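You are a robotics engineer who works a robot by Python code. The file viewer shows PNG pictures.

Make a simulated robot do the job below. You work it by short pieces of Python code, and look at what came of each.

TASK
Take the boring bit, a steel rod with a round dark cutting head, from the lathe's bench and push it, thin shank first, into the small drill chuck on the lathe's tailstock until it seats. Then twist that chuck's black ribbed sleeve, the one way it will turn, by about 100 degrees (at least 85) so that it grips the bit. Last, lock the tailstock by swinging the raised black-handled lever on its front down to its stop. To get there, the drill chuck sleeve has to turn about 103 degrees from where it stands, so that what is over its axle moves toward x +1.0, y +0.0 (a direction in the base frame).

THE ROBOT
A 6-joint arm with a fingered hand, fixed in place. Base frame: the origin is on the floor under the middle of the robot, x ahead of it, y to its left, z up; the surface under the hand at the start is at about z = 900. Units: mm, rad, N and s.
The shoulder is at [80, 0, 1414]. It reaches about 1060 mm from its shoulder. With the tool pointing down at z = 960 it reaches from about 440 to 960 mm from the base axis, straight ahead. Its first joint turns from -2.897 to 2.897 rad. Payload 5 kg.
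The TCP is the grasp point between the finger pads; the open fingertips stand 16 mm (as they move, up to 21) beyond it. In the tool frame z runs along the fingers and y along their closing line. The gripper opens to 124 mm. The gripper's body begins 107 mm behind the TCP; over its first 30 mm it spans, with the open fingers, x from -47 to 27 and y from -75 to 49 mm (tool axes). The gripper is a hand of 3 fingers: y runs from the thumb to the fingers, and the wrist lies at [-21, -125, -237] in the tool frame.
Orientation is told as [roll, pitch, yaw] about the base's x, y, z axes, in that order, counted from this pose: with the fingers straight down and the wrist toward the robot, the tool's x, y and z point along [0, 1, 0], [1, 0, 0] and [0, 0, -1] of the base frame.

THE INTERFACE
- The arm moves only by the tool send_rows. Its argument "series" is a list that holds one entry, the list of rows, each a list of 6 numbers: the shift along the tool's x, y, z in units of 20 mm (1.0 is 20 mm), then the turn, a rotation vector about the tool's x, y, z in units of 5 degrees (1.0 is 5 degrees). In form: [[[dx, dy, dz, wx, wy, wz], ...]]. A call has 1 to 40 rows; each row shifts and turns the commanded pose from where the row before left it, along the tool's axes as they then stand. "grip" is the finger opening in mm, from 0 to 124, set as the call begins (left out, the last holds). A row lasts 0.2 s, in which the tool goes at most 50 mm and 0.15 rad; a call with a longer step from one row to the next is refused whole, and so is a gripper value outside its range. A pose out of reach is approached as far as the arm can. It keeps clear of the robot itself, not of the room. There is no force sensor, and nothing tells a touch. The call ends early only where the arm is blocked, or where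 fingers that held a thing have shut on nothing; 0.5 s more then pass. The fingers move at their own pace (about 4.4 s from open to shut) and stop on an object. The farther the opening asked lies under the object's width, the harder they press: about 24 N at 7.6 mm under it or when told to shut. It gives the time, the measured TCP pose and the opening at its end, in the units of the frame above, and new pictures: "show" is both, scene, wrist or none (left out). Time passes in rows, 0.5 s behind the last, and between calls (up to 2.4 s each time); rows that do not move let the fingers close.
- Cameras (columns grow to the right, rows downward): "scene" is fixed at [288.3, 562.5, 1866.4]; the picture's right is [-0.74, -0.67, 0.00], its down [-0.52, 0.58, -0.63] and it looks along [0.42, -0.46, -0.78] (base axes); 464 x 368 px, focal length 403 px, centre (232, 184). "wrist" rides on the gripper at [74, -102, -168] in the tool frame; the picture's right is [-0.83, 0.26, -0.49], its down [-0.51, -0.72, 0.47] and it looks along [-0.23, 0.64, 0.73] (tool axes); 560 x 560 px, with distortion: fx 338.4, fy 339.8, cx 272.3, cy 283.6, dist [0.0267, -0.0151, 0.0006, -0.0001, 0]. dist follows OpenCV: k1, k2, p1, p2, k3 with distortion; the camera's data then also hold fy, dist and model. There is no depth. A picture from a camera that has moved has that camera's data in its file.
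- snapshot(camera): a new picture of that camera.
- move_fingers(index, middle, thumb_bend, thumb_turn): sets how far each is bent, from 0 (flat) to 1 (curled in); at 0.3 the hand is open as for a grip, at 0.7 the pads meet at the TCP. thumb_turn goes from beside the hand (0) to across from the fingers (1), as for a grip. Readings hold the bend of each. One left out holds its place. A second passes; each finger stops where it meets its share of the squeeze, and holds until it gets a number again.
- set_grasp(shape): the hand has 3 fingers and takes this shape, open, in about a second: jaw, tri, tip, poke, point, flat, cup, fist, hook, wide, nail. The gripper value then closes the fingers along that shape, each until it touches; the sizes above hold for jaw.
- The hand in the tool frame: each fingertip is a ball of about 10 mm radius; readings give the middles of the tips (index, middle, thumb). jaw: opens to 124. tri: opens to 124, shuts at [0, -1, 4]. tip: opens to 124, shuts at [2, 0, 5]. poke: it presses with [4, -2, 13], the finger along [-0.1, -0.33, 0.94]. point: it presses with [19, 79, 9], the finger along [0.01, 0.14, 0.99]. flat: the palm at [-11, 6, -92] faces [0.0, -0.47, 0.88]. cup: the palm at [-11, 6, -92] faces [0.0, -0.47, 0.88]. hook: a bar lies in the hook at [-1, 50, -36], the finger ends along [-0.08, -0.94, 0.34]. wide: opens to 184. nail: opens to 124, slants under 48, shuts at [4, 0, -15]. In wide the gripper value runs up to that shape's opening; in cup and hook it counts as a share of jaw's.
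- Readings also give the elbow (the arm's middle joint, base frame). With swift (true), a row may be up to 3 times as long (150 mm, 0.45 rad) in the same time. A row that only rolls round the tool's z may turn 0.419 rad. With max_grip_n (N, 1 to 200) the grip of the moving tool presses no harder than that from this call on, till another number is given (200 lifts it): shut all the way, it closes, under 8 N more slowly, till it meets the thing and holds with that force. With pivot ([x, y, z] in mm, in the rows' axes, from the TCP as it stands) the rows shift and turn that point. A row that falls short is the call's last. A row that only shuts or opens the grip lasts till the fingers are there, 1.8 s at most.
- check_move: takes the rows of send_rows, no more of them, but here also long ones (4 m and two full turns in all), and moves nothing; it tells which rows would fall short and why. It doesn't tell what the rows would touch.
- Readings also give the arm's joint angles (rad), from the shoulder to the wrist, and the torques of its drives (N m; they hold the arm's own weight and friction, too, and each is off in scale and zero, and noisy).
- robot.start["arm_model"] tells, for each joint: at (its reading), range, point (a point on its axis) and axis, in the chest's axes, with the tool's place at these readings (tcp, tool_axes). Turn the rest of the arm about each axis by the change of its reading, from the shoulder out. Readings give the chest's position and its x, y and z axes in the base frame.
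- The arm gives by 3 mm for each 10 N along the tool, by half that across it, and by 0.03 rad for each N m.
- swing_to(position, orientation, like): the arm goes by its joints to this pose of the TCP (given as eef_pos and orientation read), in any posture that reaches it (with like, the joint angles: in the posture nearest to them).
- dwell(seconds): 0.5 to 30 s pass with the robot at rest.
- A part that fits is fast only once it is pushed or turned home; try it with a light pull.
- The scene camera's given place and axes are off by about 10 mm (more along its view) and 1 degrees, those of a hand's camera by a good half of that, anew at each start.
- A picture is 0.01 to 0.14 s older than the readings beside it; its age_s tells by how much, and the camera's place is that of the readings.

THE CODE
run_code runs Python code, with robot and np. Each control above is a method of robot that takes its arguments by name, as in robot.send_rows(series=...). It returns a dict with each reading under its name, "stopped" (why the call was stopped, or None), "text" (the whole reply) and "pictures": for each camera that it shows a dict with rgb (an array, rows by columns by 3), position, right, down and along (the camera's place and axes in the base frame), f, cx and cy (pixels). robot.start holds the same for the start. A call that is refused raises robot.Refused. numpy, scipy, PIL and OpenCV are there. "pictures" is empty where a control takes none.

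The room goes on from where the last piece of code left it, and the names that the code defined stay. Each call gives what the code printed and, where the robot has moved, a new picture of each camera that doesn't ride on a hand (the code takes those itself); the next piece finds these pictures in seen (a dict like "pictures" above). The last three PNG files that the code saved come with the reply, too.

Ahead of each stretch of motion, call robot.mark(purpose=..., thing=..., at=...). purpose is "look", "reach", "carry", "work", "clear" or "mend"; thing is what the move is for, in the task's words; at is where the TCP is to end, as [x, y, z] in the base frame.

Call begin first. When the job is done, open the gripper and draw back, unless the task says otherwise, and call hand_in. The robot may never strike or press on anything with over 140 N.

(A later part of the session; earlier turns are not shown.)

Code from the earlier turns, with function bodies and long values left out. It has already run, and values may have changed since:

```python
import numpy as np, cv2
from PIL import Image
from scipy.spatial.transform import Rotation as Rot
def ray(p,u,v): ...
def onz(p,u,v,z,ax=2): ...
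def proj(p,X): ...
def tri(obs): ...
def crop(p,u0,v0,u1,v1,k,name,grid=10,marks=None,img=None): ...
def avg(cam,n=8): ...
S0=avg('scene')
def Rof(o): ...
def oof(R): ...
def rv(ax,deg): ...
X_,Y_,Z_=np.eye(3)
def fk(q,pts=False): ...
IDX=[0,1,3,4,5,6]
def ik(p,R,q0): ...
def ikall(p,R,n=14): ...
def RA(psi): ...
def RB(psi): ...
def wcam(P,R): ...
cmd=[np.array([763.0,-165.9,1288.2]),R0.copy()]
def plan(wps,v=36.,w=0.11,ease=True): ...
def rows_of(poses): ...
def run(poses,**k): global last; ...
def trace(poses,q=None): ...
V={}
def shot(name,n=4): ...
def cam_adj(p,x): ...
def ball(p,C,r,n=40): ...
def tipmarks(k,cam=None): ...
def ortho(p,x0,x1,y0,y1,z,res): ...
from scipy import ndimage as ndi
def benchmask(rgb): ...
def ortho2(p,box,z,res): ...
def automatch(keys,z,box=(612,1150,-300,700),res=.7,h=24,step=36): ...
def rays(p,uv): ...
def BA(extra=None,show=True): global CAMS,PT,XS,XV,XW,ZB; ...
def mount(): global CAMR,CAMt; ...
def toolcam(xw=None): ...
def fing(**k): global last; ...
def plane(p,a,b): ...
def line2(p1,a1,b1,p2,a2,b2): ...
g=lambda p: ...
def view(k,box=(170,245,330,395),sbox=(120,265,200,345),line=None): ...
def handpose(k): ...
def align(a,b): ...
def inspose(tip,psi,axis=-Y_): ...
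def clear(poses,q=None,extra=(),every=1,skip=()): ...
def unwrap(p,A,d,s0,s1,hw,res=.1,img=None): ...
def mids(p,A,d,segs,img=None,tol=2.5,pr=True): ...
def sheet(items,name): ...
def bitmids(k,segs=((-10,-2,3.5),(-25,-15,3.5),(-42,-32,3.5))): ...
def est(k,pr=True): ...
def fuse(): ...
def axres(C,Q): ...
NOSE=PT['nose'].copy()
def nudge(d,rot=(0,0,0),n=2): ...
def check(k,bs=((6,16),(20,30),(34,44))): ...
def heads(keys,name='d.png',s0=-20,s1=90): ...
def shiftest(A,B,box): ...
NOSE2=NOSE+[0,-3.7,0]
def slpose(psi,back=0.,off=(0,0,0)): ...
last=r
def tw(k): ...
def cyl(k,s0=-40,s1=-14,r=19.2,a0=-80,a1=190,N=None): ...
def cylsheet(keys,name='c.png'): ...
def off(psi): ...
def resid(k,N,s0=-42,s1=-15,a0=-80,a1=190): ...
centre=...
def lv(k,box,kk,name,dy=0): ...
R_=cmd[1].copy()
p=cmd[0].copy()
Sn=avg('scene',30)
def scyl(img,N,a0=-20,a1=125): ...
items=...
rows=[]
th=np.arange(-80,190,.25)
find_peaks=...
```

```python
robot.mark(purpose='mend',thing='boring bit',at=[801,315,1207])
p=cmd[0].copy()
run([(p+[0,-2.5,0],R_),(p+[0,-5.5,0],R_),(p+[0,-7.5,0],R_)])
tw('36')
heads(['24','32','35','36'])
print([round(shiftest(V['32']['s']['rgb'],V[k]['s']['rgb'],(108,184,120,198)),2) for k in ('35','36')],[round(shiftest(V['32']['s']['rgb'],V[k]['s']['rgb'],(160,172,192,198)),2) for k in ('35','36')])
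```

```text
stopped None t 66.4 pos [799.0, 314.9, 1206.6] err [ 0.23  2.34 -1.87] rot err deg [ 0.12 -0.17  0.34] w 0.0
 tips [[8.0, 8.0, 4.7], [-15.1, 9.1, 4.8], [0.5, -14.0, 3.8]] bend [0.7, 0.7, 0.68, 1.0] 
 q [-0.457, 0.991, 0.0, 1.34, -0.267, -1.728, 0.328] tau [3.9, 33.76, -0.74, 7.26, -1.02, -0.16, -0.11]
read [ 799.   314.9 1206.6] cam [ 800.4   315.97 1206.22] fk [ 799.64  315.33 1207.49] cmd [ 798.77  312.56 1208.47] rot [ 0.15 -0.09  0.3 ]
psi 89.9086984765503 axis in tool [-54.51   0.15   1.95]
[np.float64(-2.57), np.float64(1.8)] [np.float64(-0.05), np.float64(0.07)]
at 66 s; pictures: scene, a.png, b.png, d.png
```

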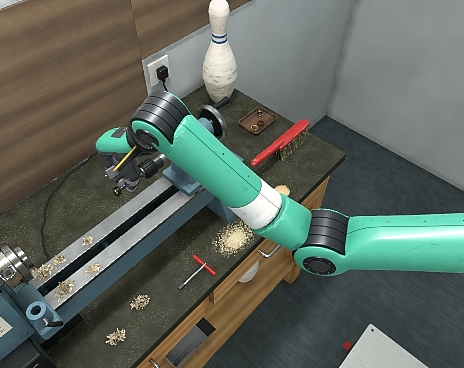

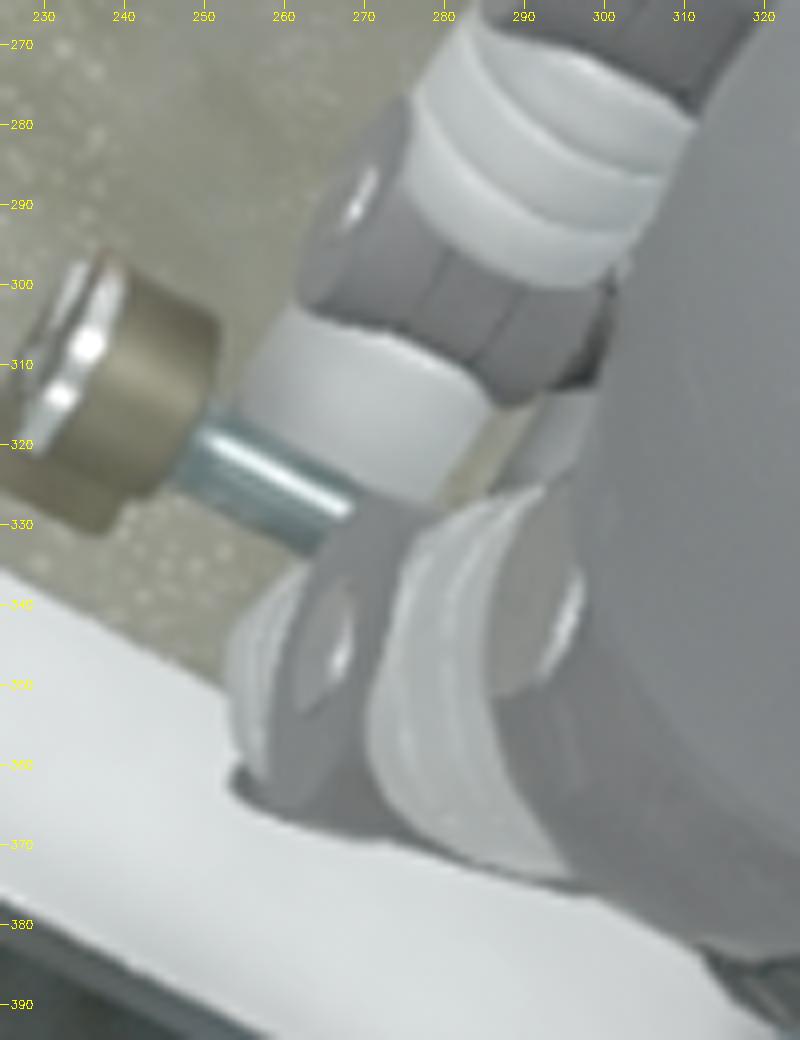

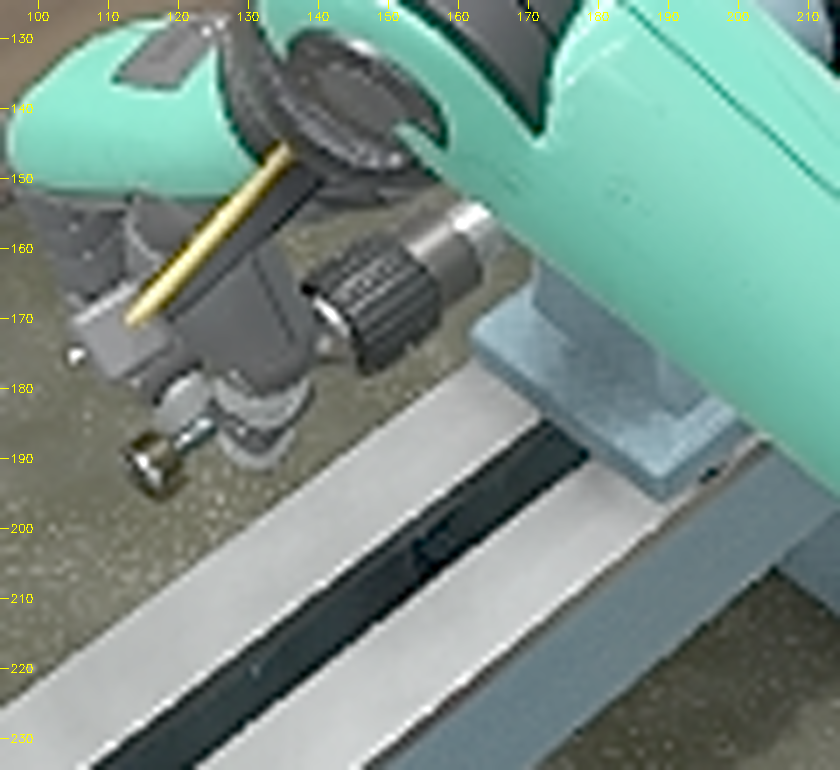

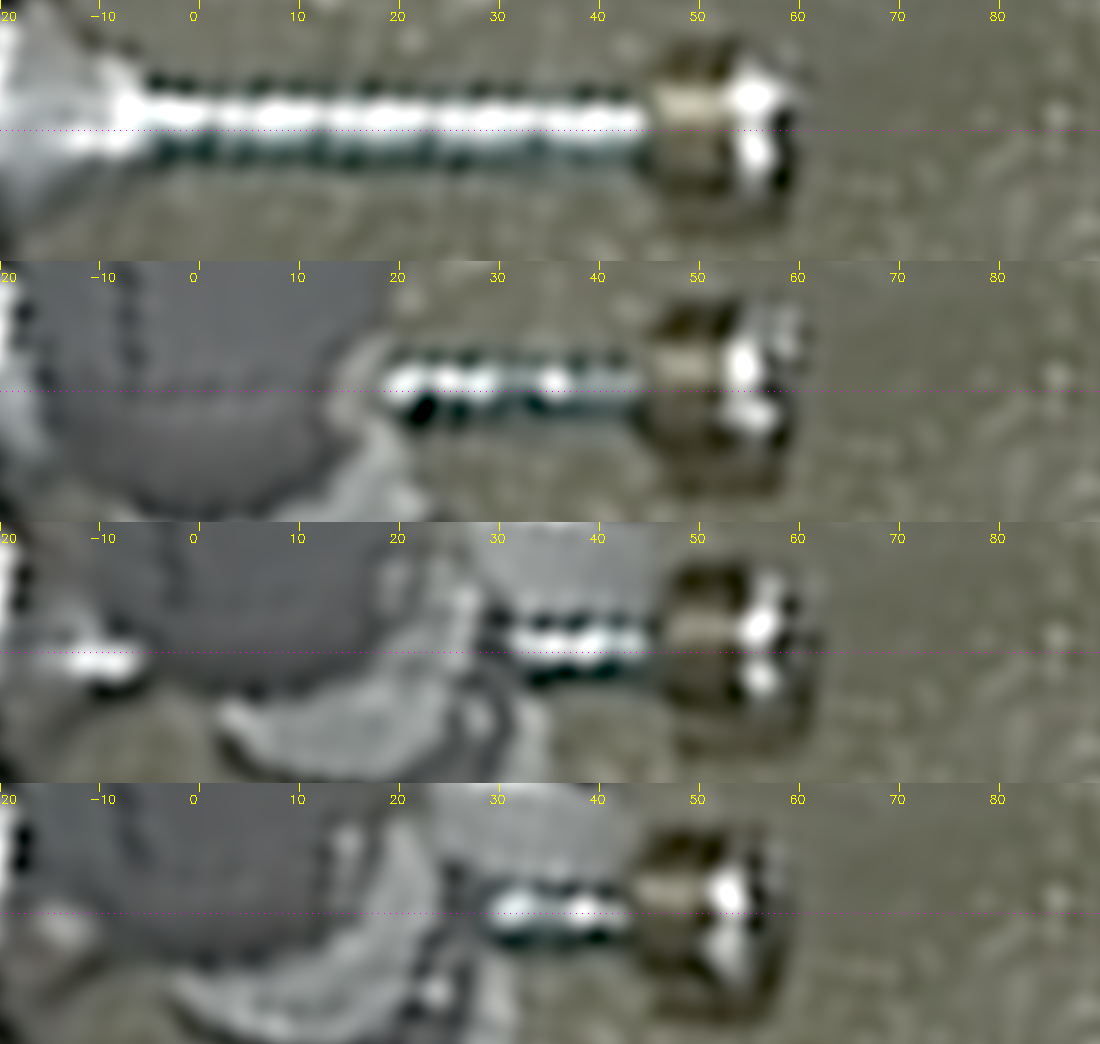

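```python
ks=['25','31','32','33','34','35','36']
sheet([unwrap(CAMS[k],NOSE2,Y_,-125,70,13,.16) for k in ks],'a.png')
Image.fromarray(V['36']['w']['rgb']).resize((1120,1120),Image.LANCZOS).save('b.png')
```

```text
at 66 s; pictures: a.png, b.png
```

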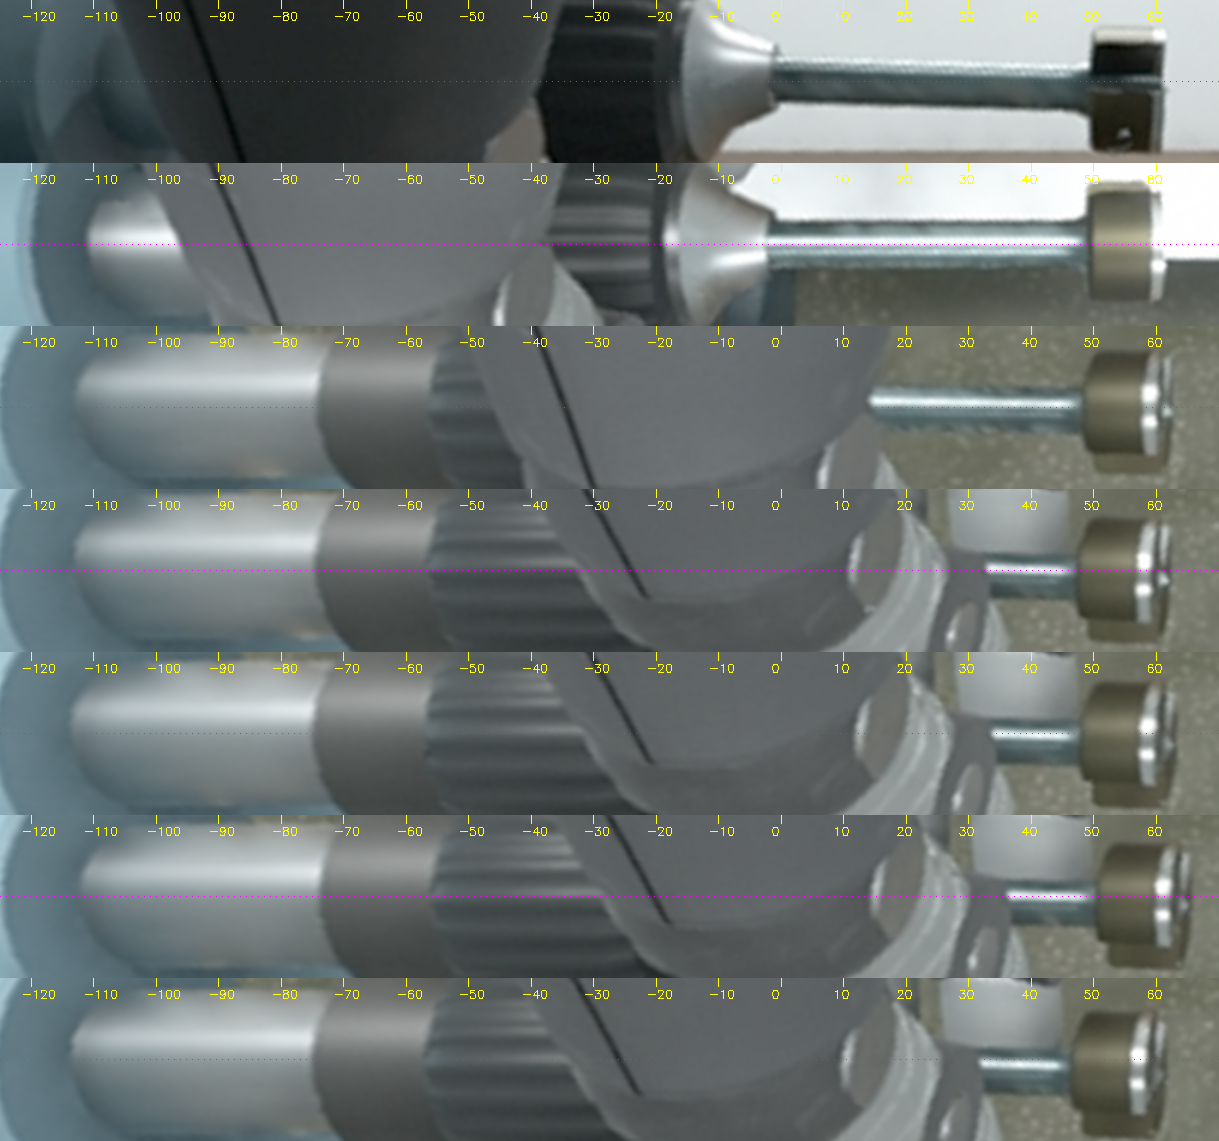

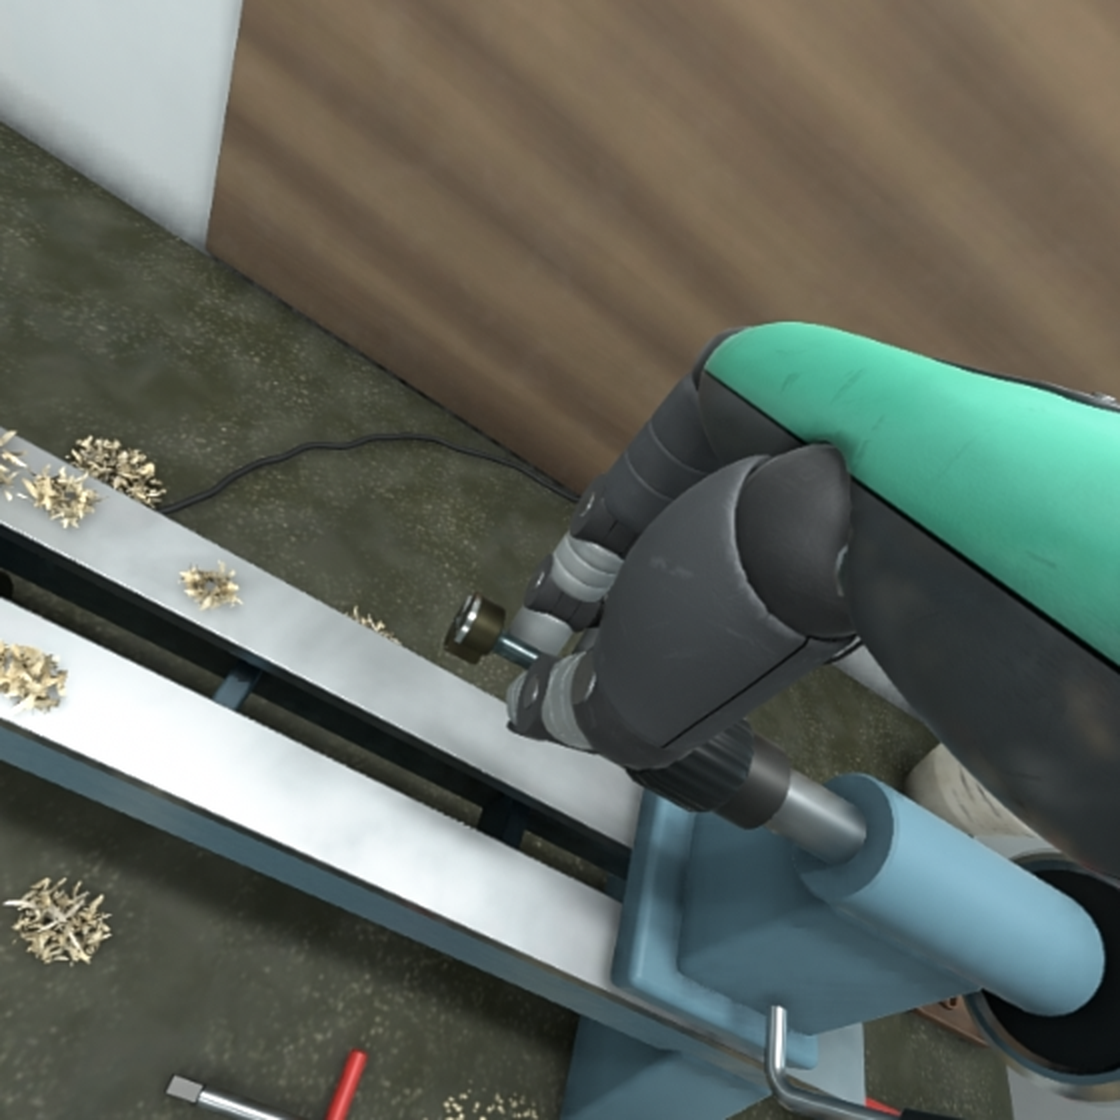

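```python
robot.mark(purpose='mend',thing='drill chuck sleeve',at=[800,264,1205])
O2=np.array([-1.5,-1.2,1.0])
seq=[(87,47.5),(81,38),(74,26),(67,14),(62,4),(60,0)]
ps=[(cmd[0].copy(),cmd[1].copy())]*9+[slpose(a,-2.5+3.5*y/50,O2+[0,y,0]) for a,y in seq]
run(ps,grip=52,max_grip_n=200)
tw('37');heads(['32','36','37'])
sheet([unwrap(CAMS[k],NOSE2,Y_,-45,70,26,.12) for k in ('28','37')],'a.png')
```

```text
stopped None t 71.1 pos [799.7, 264.8, 1204.9] err [ 1.13  1.64 -0.67] rot err deg [-0.   -0.14 -0.17] w 49.5
 tips [[8.3, 34.4, 4.7], [-14.8, 36.8, 5.0], [0.2, -37.2, 3.5]] bend [0.53, 0.53, 0.54, 1.0] 
 q [-0.457, 0.623, 0.0, 1.791, -0.435, -1.309, 0.311] tau [0.72, 29.39, 0.37, 6.85, -0.54, 1.97, 0.28]
read [ 799.7  264.8 1204.9] cam [ 799.53  263.52 1203.57] fk [ 799.4   263.43 1205.86] cmd [ 798.57  263.16 1205.57] rot [ 0.08 -0.1  -0.1 ]
psi 59.898238278102426 axis in tool [-3.19  0.39  0.31]
at 71 s; pictures: scene, b.png, d.png, a.png
```

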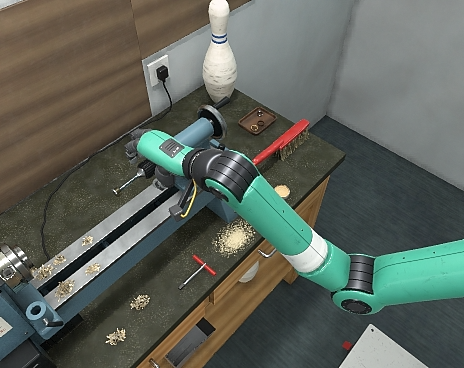

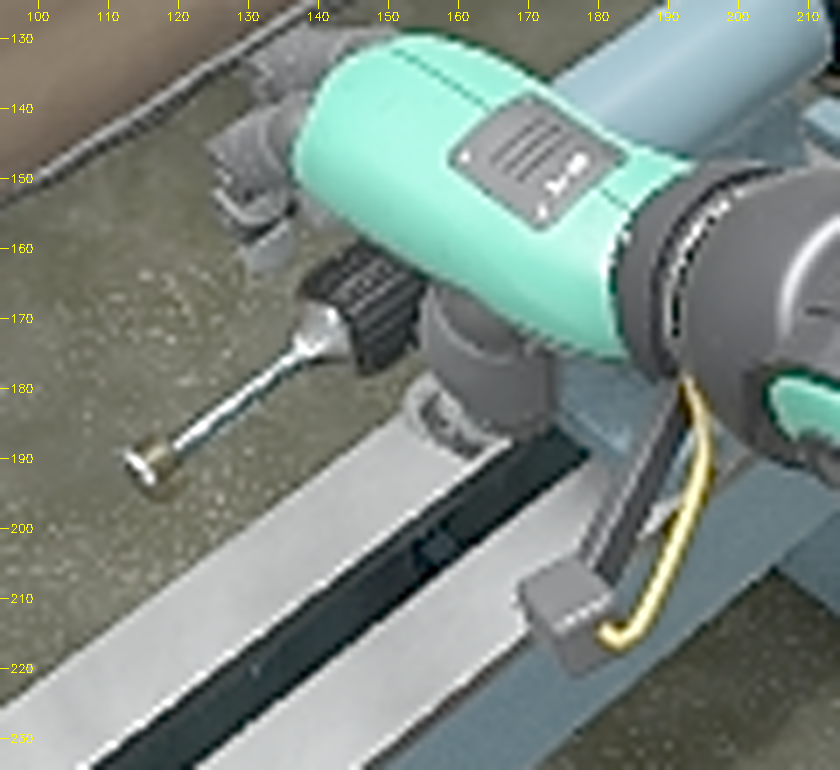

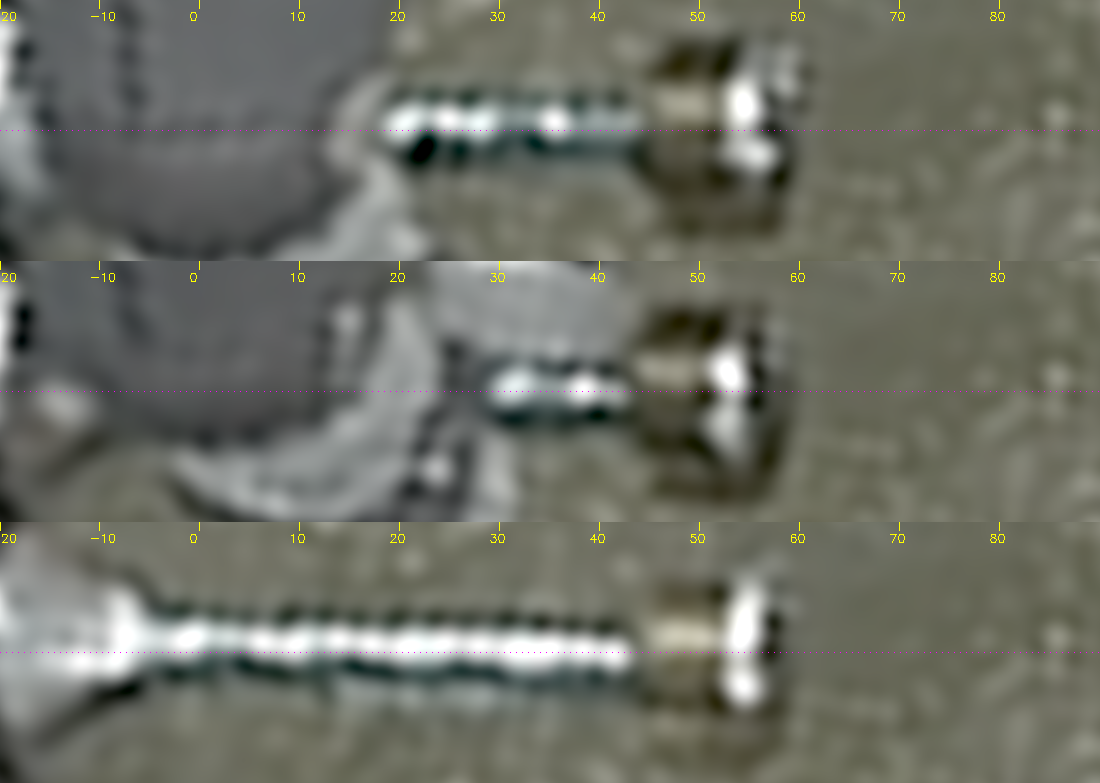

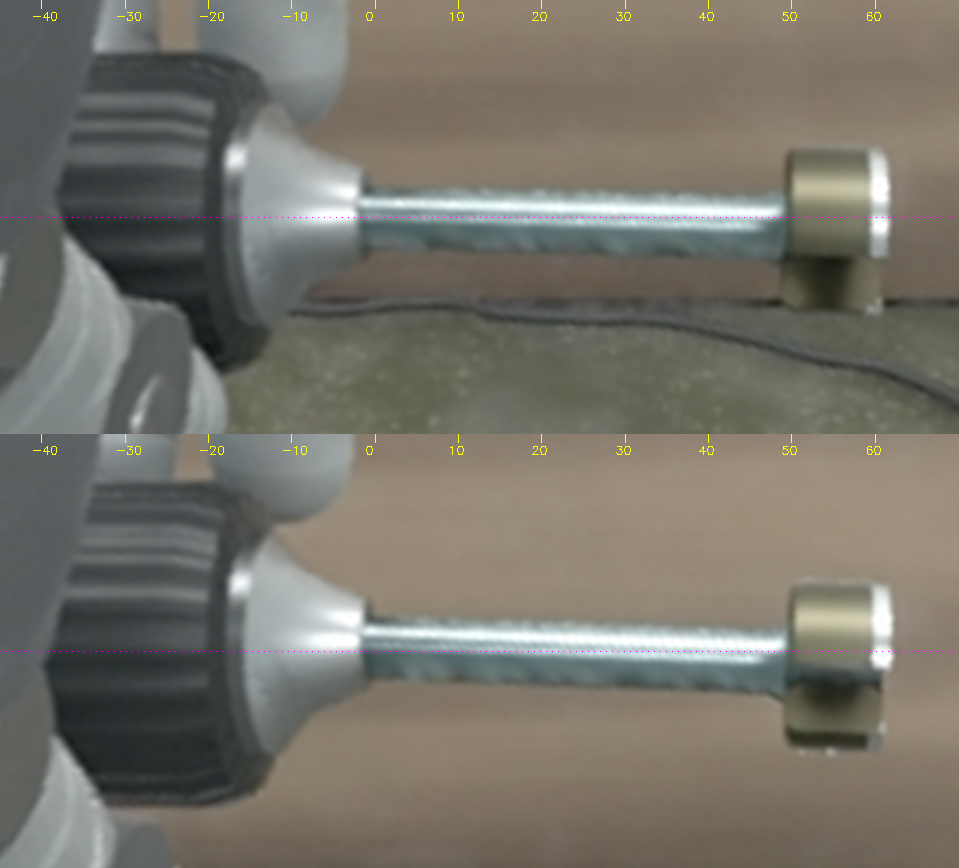

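```python
def phase(k):
    centre(k)
    th=np.arange(-80,190,.25);U=cyl(k,-27,-19,19.2,-80,190,NOSE2);pf=np.log(U.mean(0)+5);pf=pf-ndi.gaussian_filter1d(pf,30)
    z=(pf*np.exp(-((th-32)/16)**4)*np.exp(1j*np.radians(th)*24)).sum();i,_=find_peaks(pf,prominence=.06)
    a=np.degrees(np.angle(z))/24%15
    CAMS['tmp']=dict(CAMS['s']);CAMS['tmp']['rgb']=V[k]['s']['rgb'];U=cyl('tmp',-30,-19,19.2,-20,125,NOSE2);t2=np.arange(-20,125,.25);p2=np.log(U.mean(0)+5);p2=p2-ndi.gaussian_filter1d(p2,30)
    z2=(p2*np.exp(-((t2-42)/14)**4)*np.exp(1j*np.radians(t2)*24)).sum()
    print(k,'wrist phase %.1f'%a,'scene phase %.1f (%.0f)'%(np.degrees(np.angle(z2))/24%15,abs(z2)),[float(t) for t in th[i] if 5<t<100])
phase('37')
robot.mark(purpose='work',thing='drill chuck sleeve',at=[800,264,1205])
O3=np.array([-.9,-1.0,1.0])
run([slpose(60,-2.5,O3)]*7+[slpose(a,-2.5,O3) for a in (62,64,66)],grip=0)
tw('38');phase('38');cylsheet(['37','38'])
```

```text
37 shift -0.75
37 wrist phase 12.5 scene phase 13.1 (20) [12.25, 26.5, 42.75, 55.0, 62.25, 67.5, 80.75, 90.0]
stopped None t 74.4 pos [800.9, 264.6, 1203.5] err [ 1.73  1.24 -2.07] rot err deg [ 0.1  -0.24 -0.18] w 29.9
 tips [[9.0, 24.7, 4.8], [-16.1, 25.0, 4.5], [-0.1, -27.5, 4.1]] bend [0.61, 0.61, 0.6, 1.0] 
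 q [-0.445, 0.686, 0.0, 1.74, -0.393, -1.415, 0.293] tau [-0.04, 31.85, -0.26, 8.8, 0.05, 2.04, 0.33]
read [ 800.9  264.6 1203.5] cam [ 801.92  263.97 1201.69] fk [ 801.1   264.38 1204.53] cmd [ 799.17  263.36 1205.57] rot [ 0.1  -0.23 -0.15]
psi 65.77271454340391 axis in tool [-3.47 -0.51 -1.85]
38 shift -0.05
38 wrist phase 12.5 scene phase 13.0 (12) [11.75, 27.0, 42.75, 55.5, 61.25, 68.25, 80.5]
at 74 s; pictures: scene, a.png, b.png, c.png
```

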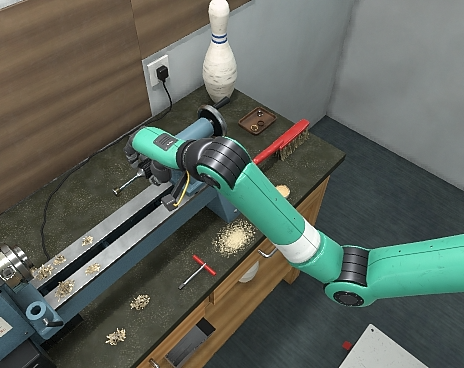

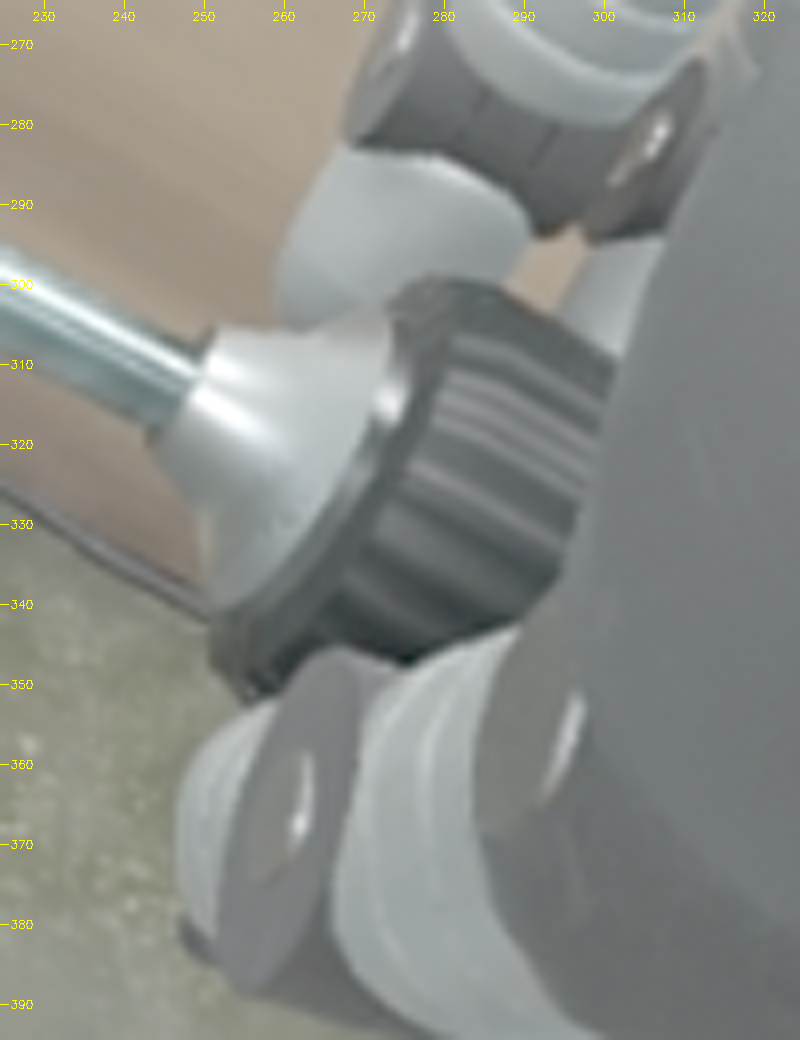

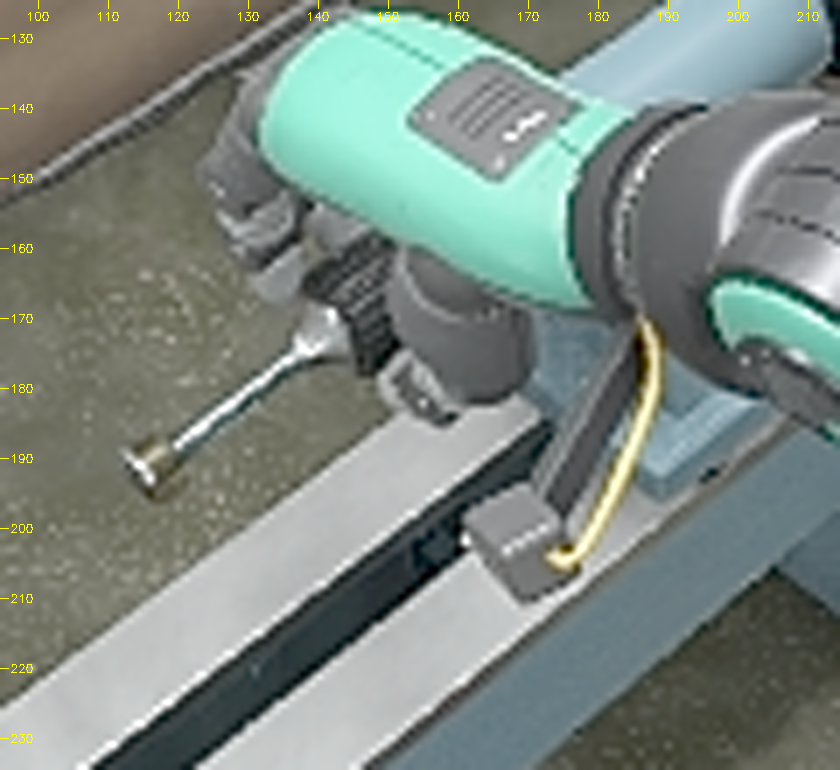

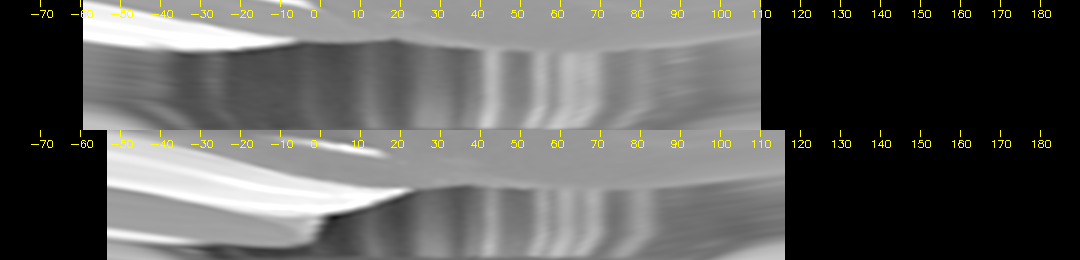

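```python
def lp(a,lat,bk):
    p,R=slpose(a,bk,O3);return p-R[:,1]*lat,R
run([lp(66.5,2,-1),lp(67,4,0),lp(68,6,1),lp(70,6,1),lp(72,6,1),lp(74,6,1)])
tw('39');phase('39');cylsheet(['37','38','39'])
def wrench(r,r0):
    q=np.array(r['joint angles']);p,R=fk(q);J=[]
    for i in IDX:
        d=np.zeros(7);d[i]=1e-4;p2,R2=fk(q+d);J.append(np.r_[(p2-p)/1000,Rot.from_matrix(R2@R.T).as_rotvec()]/1e-4)
    w_=np.linalg.solve(np.array(J),(np.array(r['joint torques'])-np.array(r0))[IDX]);return R.T@w_[:3],w_[3:]
print(wrench(last,[0.9,30.6,0,6.9,-0.45,1.7,0.25]))
```

```text
stopped None t 75.9 pos [799.0, 264.0, 1204.6] err [ 6.57  0.64 -2.68] rot err deg [-0.05 -1.25 -0.02] w 29.3
 tips [[9.1, 25.8, 5.0], [-15.0, 27.3, 4.6], [1.8, -25.3, 4.1]] bend [0.58, 0.59, 0.62, 1.0] 
 q [-0.431, 0.757, 0.0, 1.686, -0.347, -1.545, 0.271] tau [-1.25, 29.64, 0.14, 7.64, 0.3, -0.95, 0.0]
read [ 799.   264.  1204.6] cam [ 797.57  263.13 1203.03] fk [ 797.15  263.71 1206.09] cmd [ 792.43  263.36 1207.28] rot [-0.08 -1.19  0.  ]
psi 72.8094261233233 axis in tool [-2.77  1.93  0.41]
39 shift -0.05
39 wrist phase 14.3 scene phase 13.8 (7) [7.0, 16.5, 29.25, 44.0, 57.25, 62.0, 70.0, 82.0]
(array([-0.96, -8.9 , -6.  ]), array([-0.08,  1.39,  0.12]))
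at 76 s; pictures: scene, a.png, b.png, c.png
```

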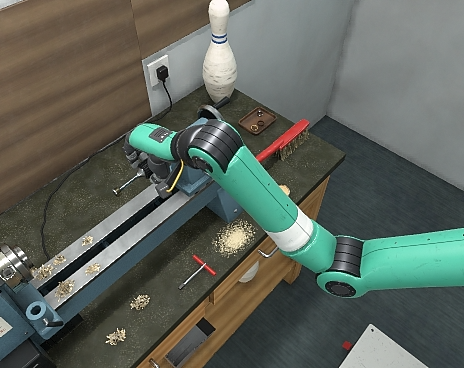

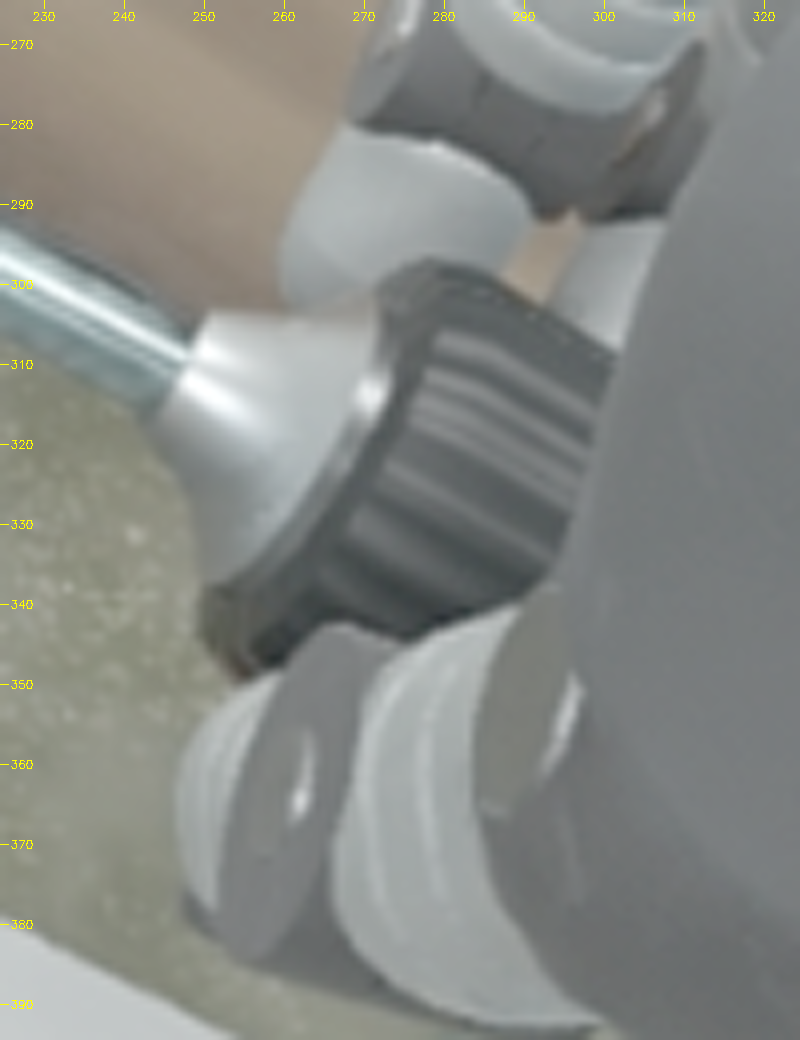

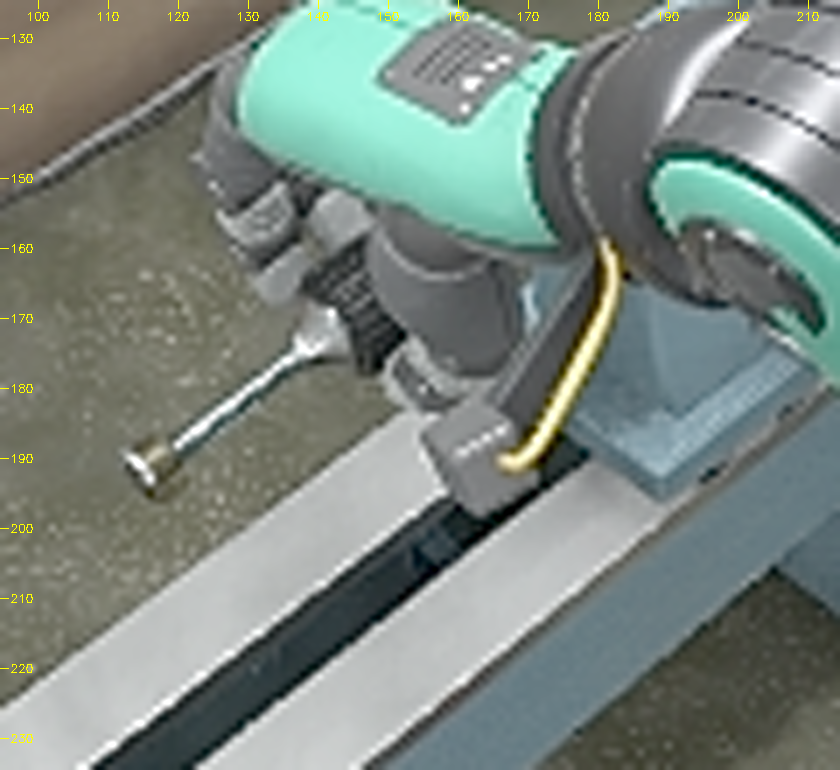

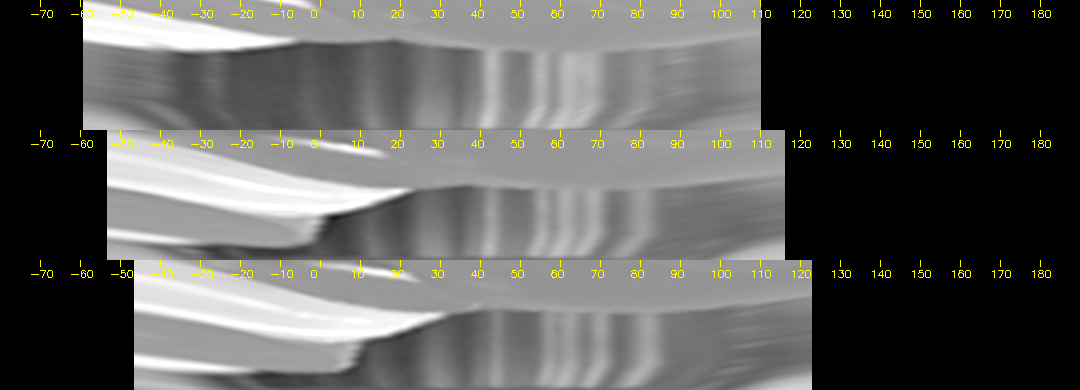

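```python
run([lp(75.5,7.5,1.5),lp(77,9,2),lp(79,9,2),lp(81,9,2)])
tw('40');phase('40');cylsheet(['37','39','40'])
print(wrench(last,[0.9,32.3,0,7.0,-0.35,1.45,0.25]))
```

```text
stopped None t 77.0 pos [794.8, 263.9, 1208.1] err [ 5.23  0.54 -0.5 ] rot err deg [-0.   -1.08 -0.29] w 30.8
 tips [[9.2, 29.7, 6.2], [-16.8, 29.9, 5.5], [0.6, -22.1, 2.8]] bend [0.56, 0.56, 0.61, 1.0] 
 q [-0.417, 0.834, 0.0, 1.609, -0.305, -1.663, 0.267] tau [-3.55, 29.71, 0.3, 6.41, 0.86, -2.18, 0.01]
read [ 794.8  263.9 1208.1] cam [ 796.27  263.86 1208.73] fk [ 793.88  264.21 1208.95] cmd [ 789.57  263.36 1208.6 ] rot [-0.03 -1.07 -0.26]
psi 79.9302391425248 axis in tool [-3.07  4.2   4.75]
40 shift -0.8
40 wrist phase 14.2 scene phase 4.3 (13) [17.5, 28.75, 43.5, 57.75, 70.0, 81.5, 96.5]
(array([  2.25, -11.42,  -3.45]), array([-0.55,  1.54, -0.32]))
at 77 s; pictures: scene, a.png, b.png, c.png
```

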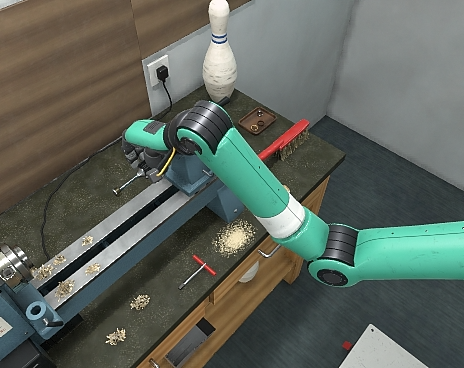

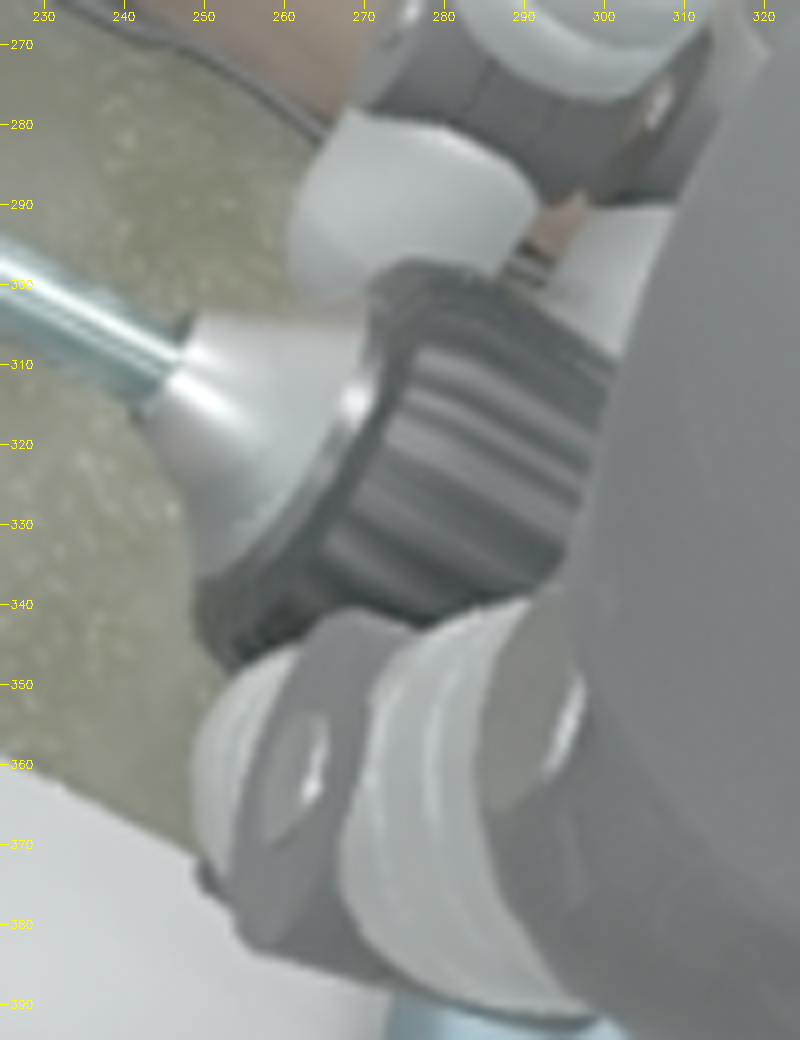

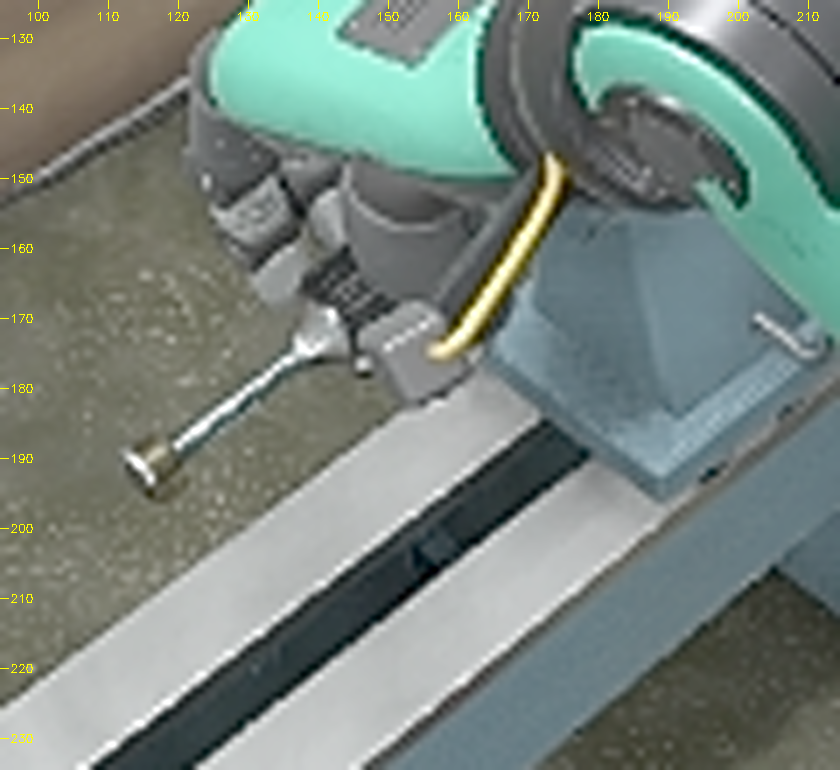

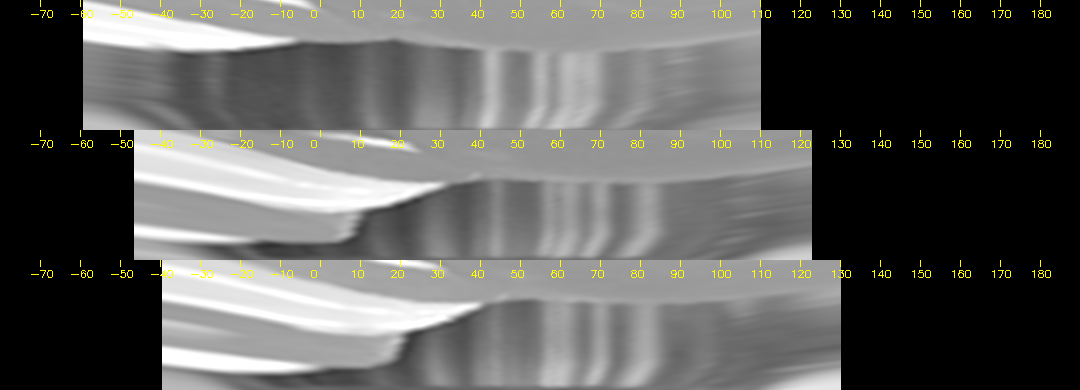

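```python
robot.mark(purpose='mend',thing='drill chuck sleeve',at=[799,264,1206])
run([lp(78,4,0),lp(73,0,-.5),lp(66,0,-.5),lp(59,0,-.5),lp(52,0,-.5),lp(45,0,-.5),lp(40.5,0,-.5)])
tw('41');phase('41');cylsheet(['37','40','41']);heads(['36','37','41'])
```

```text
stopped None t 78.8 pos [796.8, 265.1, 1207.6] err [-0.85  1.74  0.74] rot err deg [-0.11  0.45  0.1 ] w 32.9
 tips [[8.0, 25.7, 5.0], [-15.8, 26.6, 4.8], [0.1, -26.4, 3.4]] bend [0.59, 0.59, 0.6, 1.0] 
 q [-0.489, 0.443, 0.0, 1.847, -0.635, -0.904, 0.463] tau [0.1, 27.18, -0.7, 6.82, -0.35, 2.46, 0.37]
read [ 796.8  265.1 1207.6] cam [ 796.91  264.18 1205.13] fk [ 797.2   264.81 1207.55] cmd [ 797.65  263.36 1206.86] rot [-0.07  0.42  0.15]
psi 40.922058914640516 axis in tool [-3.86  0.41  3.79]
41 shift -0.9
41 wrist phase 7.5 scene phase 7.7 (18) [7.0, 22.0, 37.75, 49.5, 59.75, 91.5]
at 79 s; pictures: scene, b.png, c.png, d.png
```

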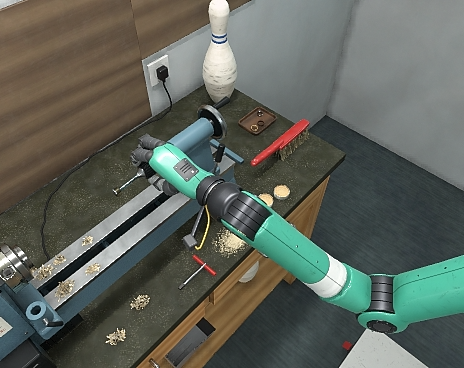

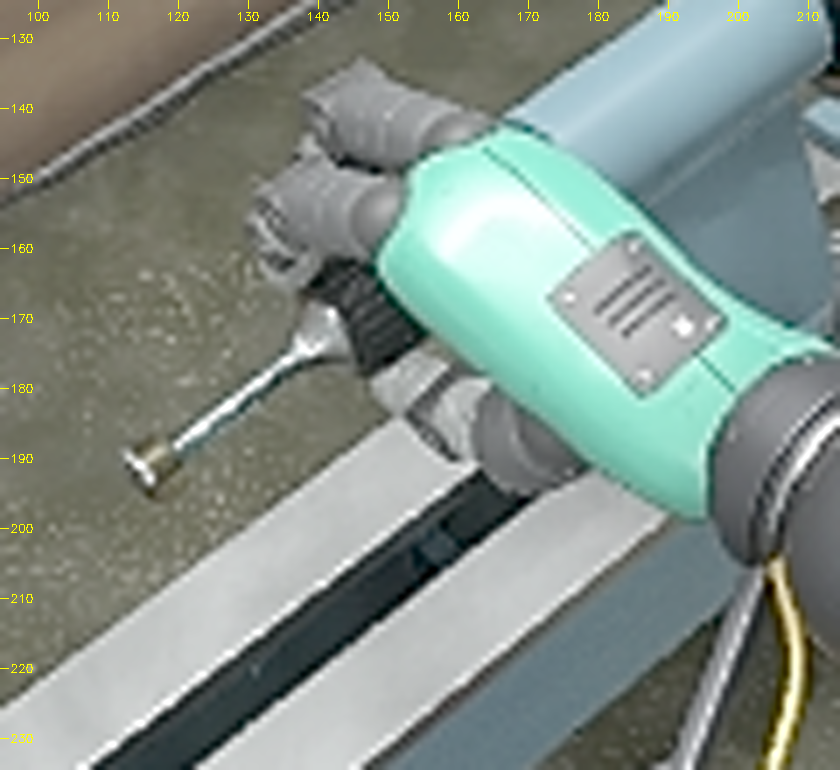

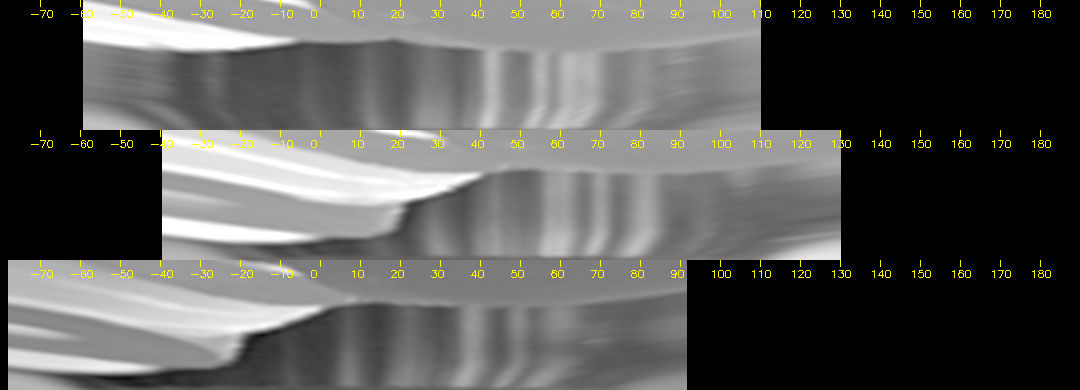

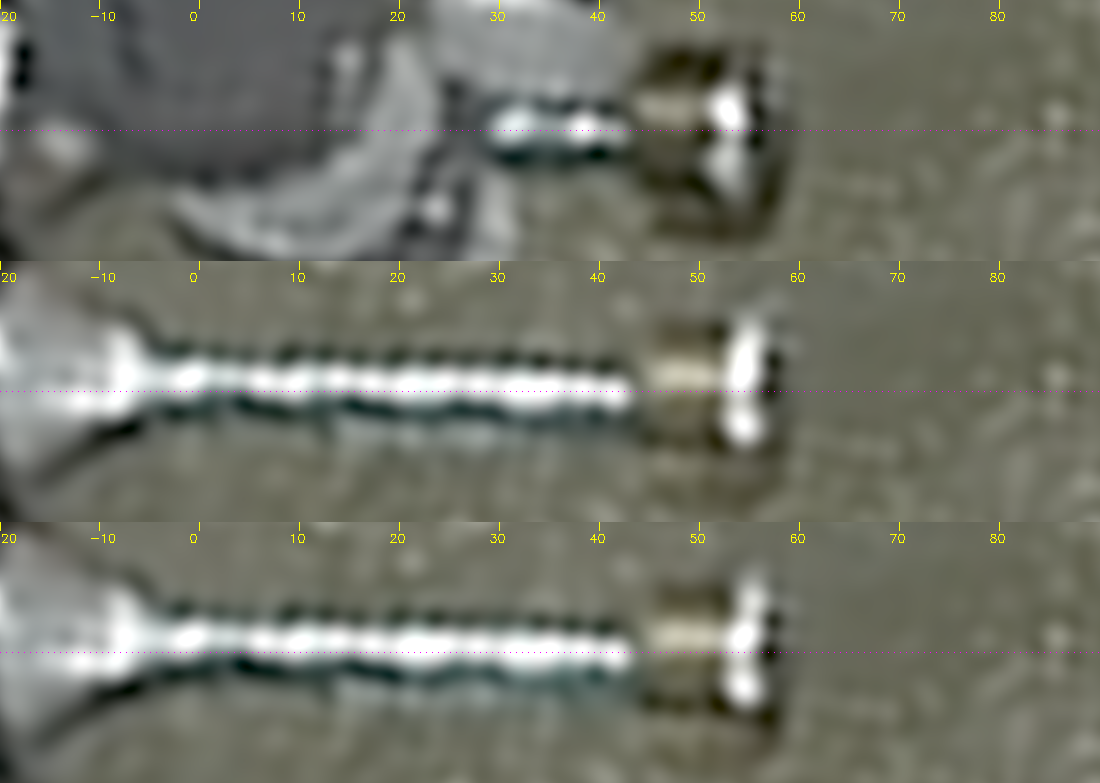

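```python
robot.mark(purpose='work',thing='drill chuck sleeve',at=[799,264,1206])
run([lp(a,0,-1) for a in (44,50.5,57,63.5,69,72)])
tw('42');phase('42')
run([lp(75,1,-1),lp(78,2.5,-.5),lp(81,4,0),lp(84,5,0),lp(86.5,5,0)])
tw('43');phase('43');cylsheet(['41','42','43']);heads(['36','37','43'])
```

```text
stopped None t 80.5 pos [800.1, 263.2, 1209.7] err [ 1.4  -0.16  2.71] rot err deg [-0.05 -0.28 -0.19] w 30.9
 tips [[9.1, 24.9, 4.8], [-16.0, 25.1, 5.4], [0.0, -27.7, 3.0]] bend [0.6, 0.6, 0.59, 1.0] 
 q [-0.433, 0.754, 0.0, 1.688, -0.356, -1.527, 0.274] tau [2.06, 31.5, -0.28, 5.39, -0.39, 2.16, 0.35]
read [ 800.1  263.2 1209.7] cam [ 799.24  264.2  1208.21] fk [ 799.75  263.93 1208.48] cmd [ 798.7   263.36 1206.99] rot [-0.08 -0.31 -0.17]
psi 71.69507225421923 axis in tool [-2.84 -1.04  4.24]
42 shift -1.25
42 wrist phase 3.5 scene phase 4.8 (10) [9.5, 19.0, 32.75, 49.5, 61.5, 73.75, 87.25, 96.0]
stopped None t 81.8 pos [799.7, 264.6, 1209.5] err [5.68 1.24 1.74] rot err deg [-0.06 -1.14 -0.18] w 30.8
 tips [[8.9, 26.8, 4.8], [-15.9, 27.7, 5.3], [0.4, -25.2, 3.6]] bend [0.59, 0.59, 0.6, 1.0] 
 q [-0.4, 0.901, 0.0, 1.517, -0.267, -1.724, 0.267] tau [-0.54, 28.67, -0.2, 5.24, 0.36, -1.29, 0.02]
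read [ 799.7  264.6 1209.5] cam [ 799.    263.5  1208.25] fk [ 798.34  263.93 1210.98] cmd [ 794.02  263.36 1207.76] rot [ 0.02 -1.24 -0.18]
psi 85.2565856360573 axis in tool [-3.21  0.51  4.88]
43 shift -0.85
43 wrist phase 12.7 scene phase 5.5 (5) [26.75, 44.25, 59.25, 71.0, 82.5, 97.25]
at 82 s; pictures: scene, b.png, c.png, d.png
```

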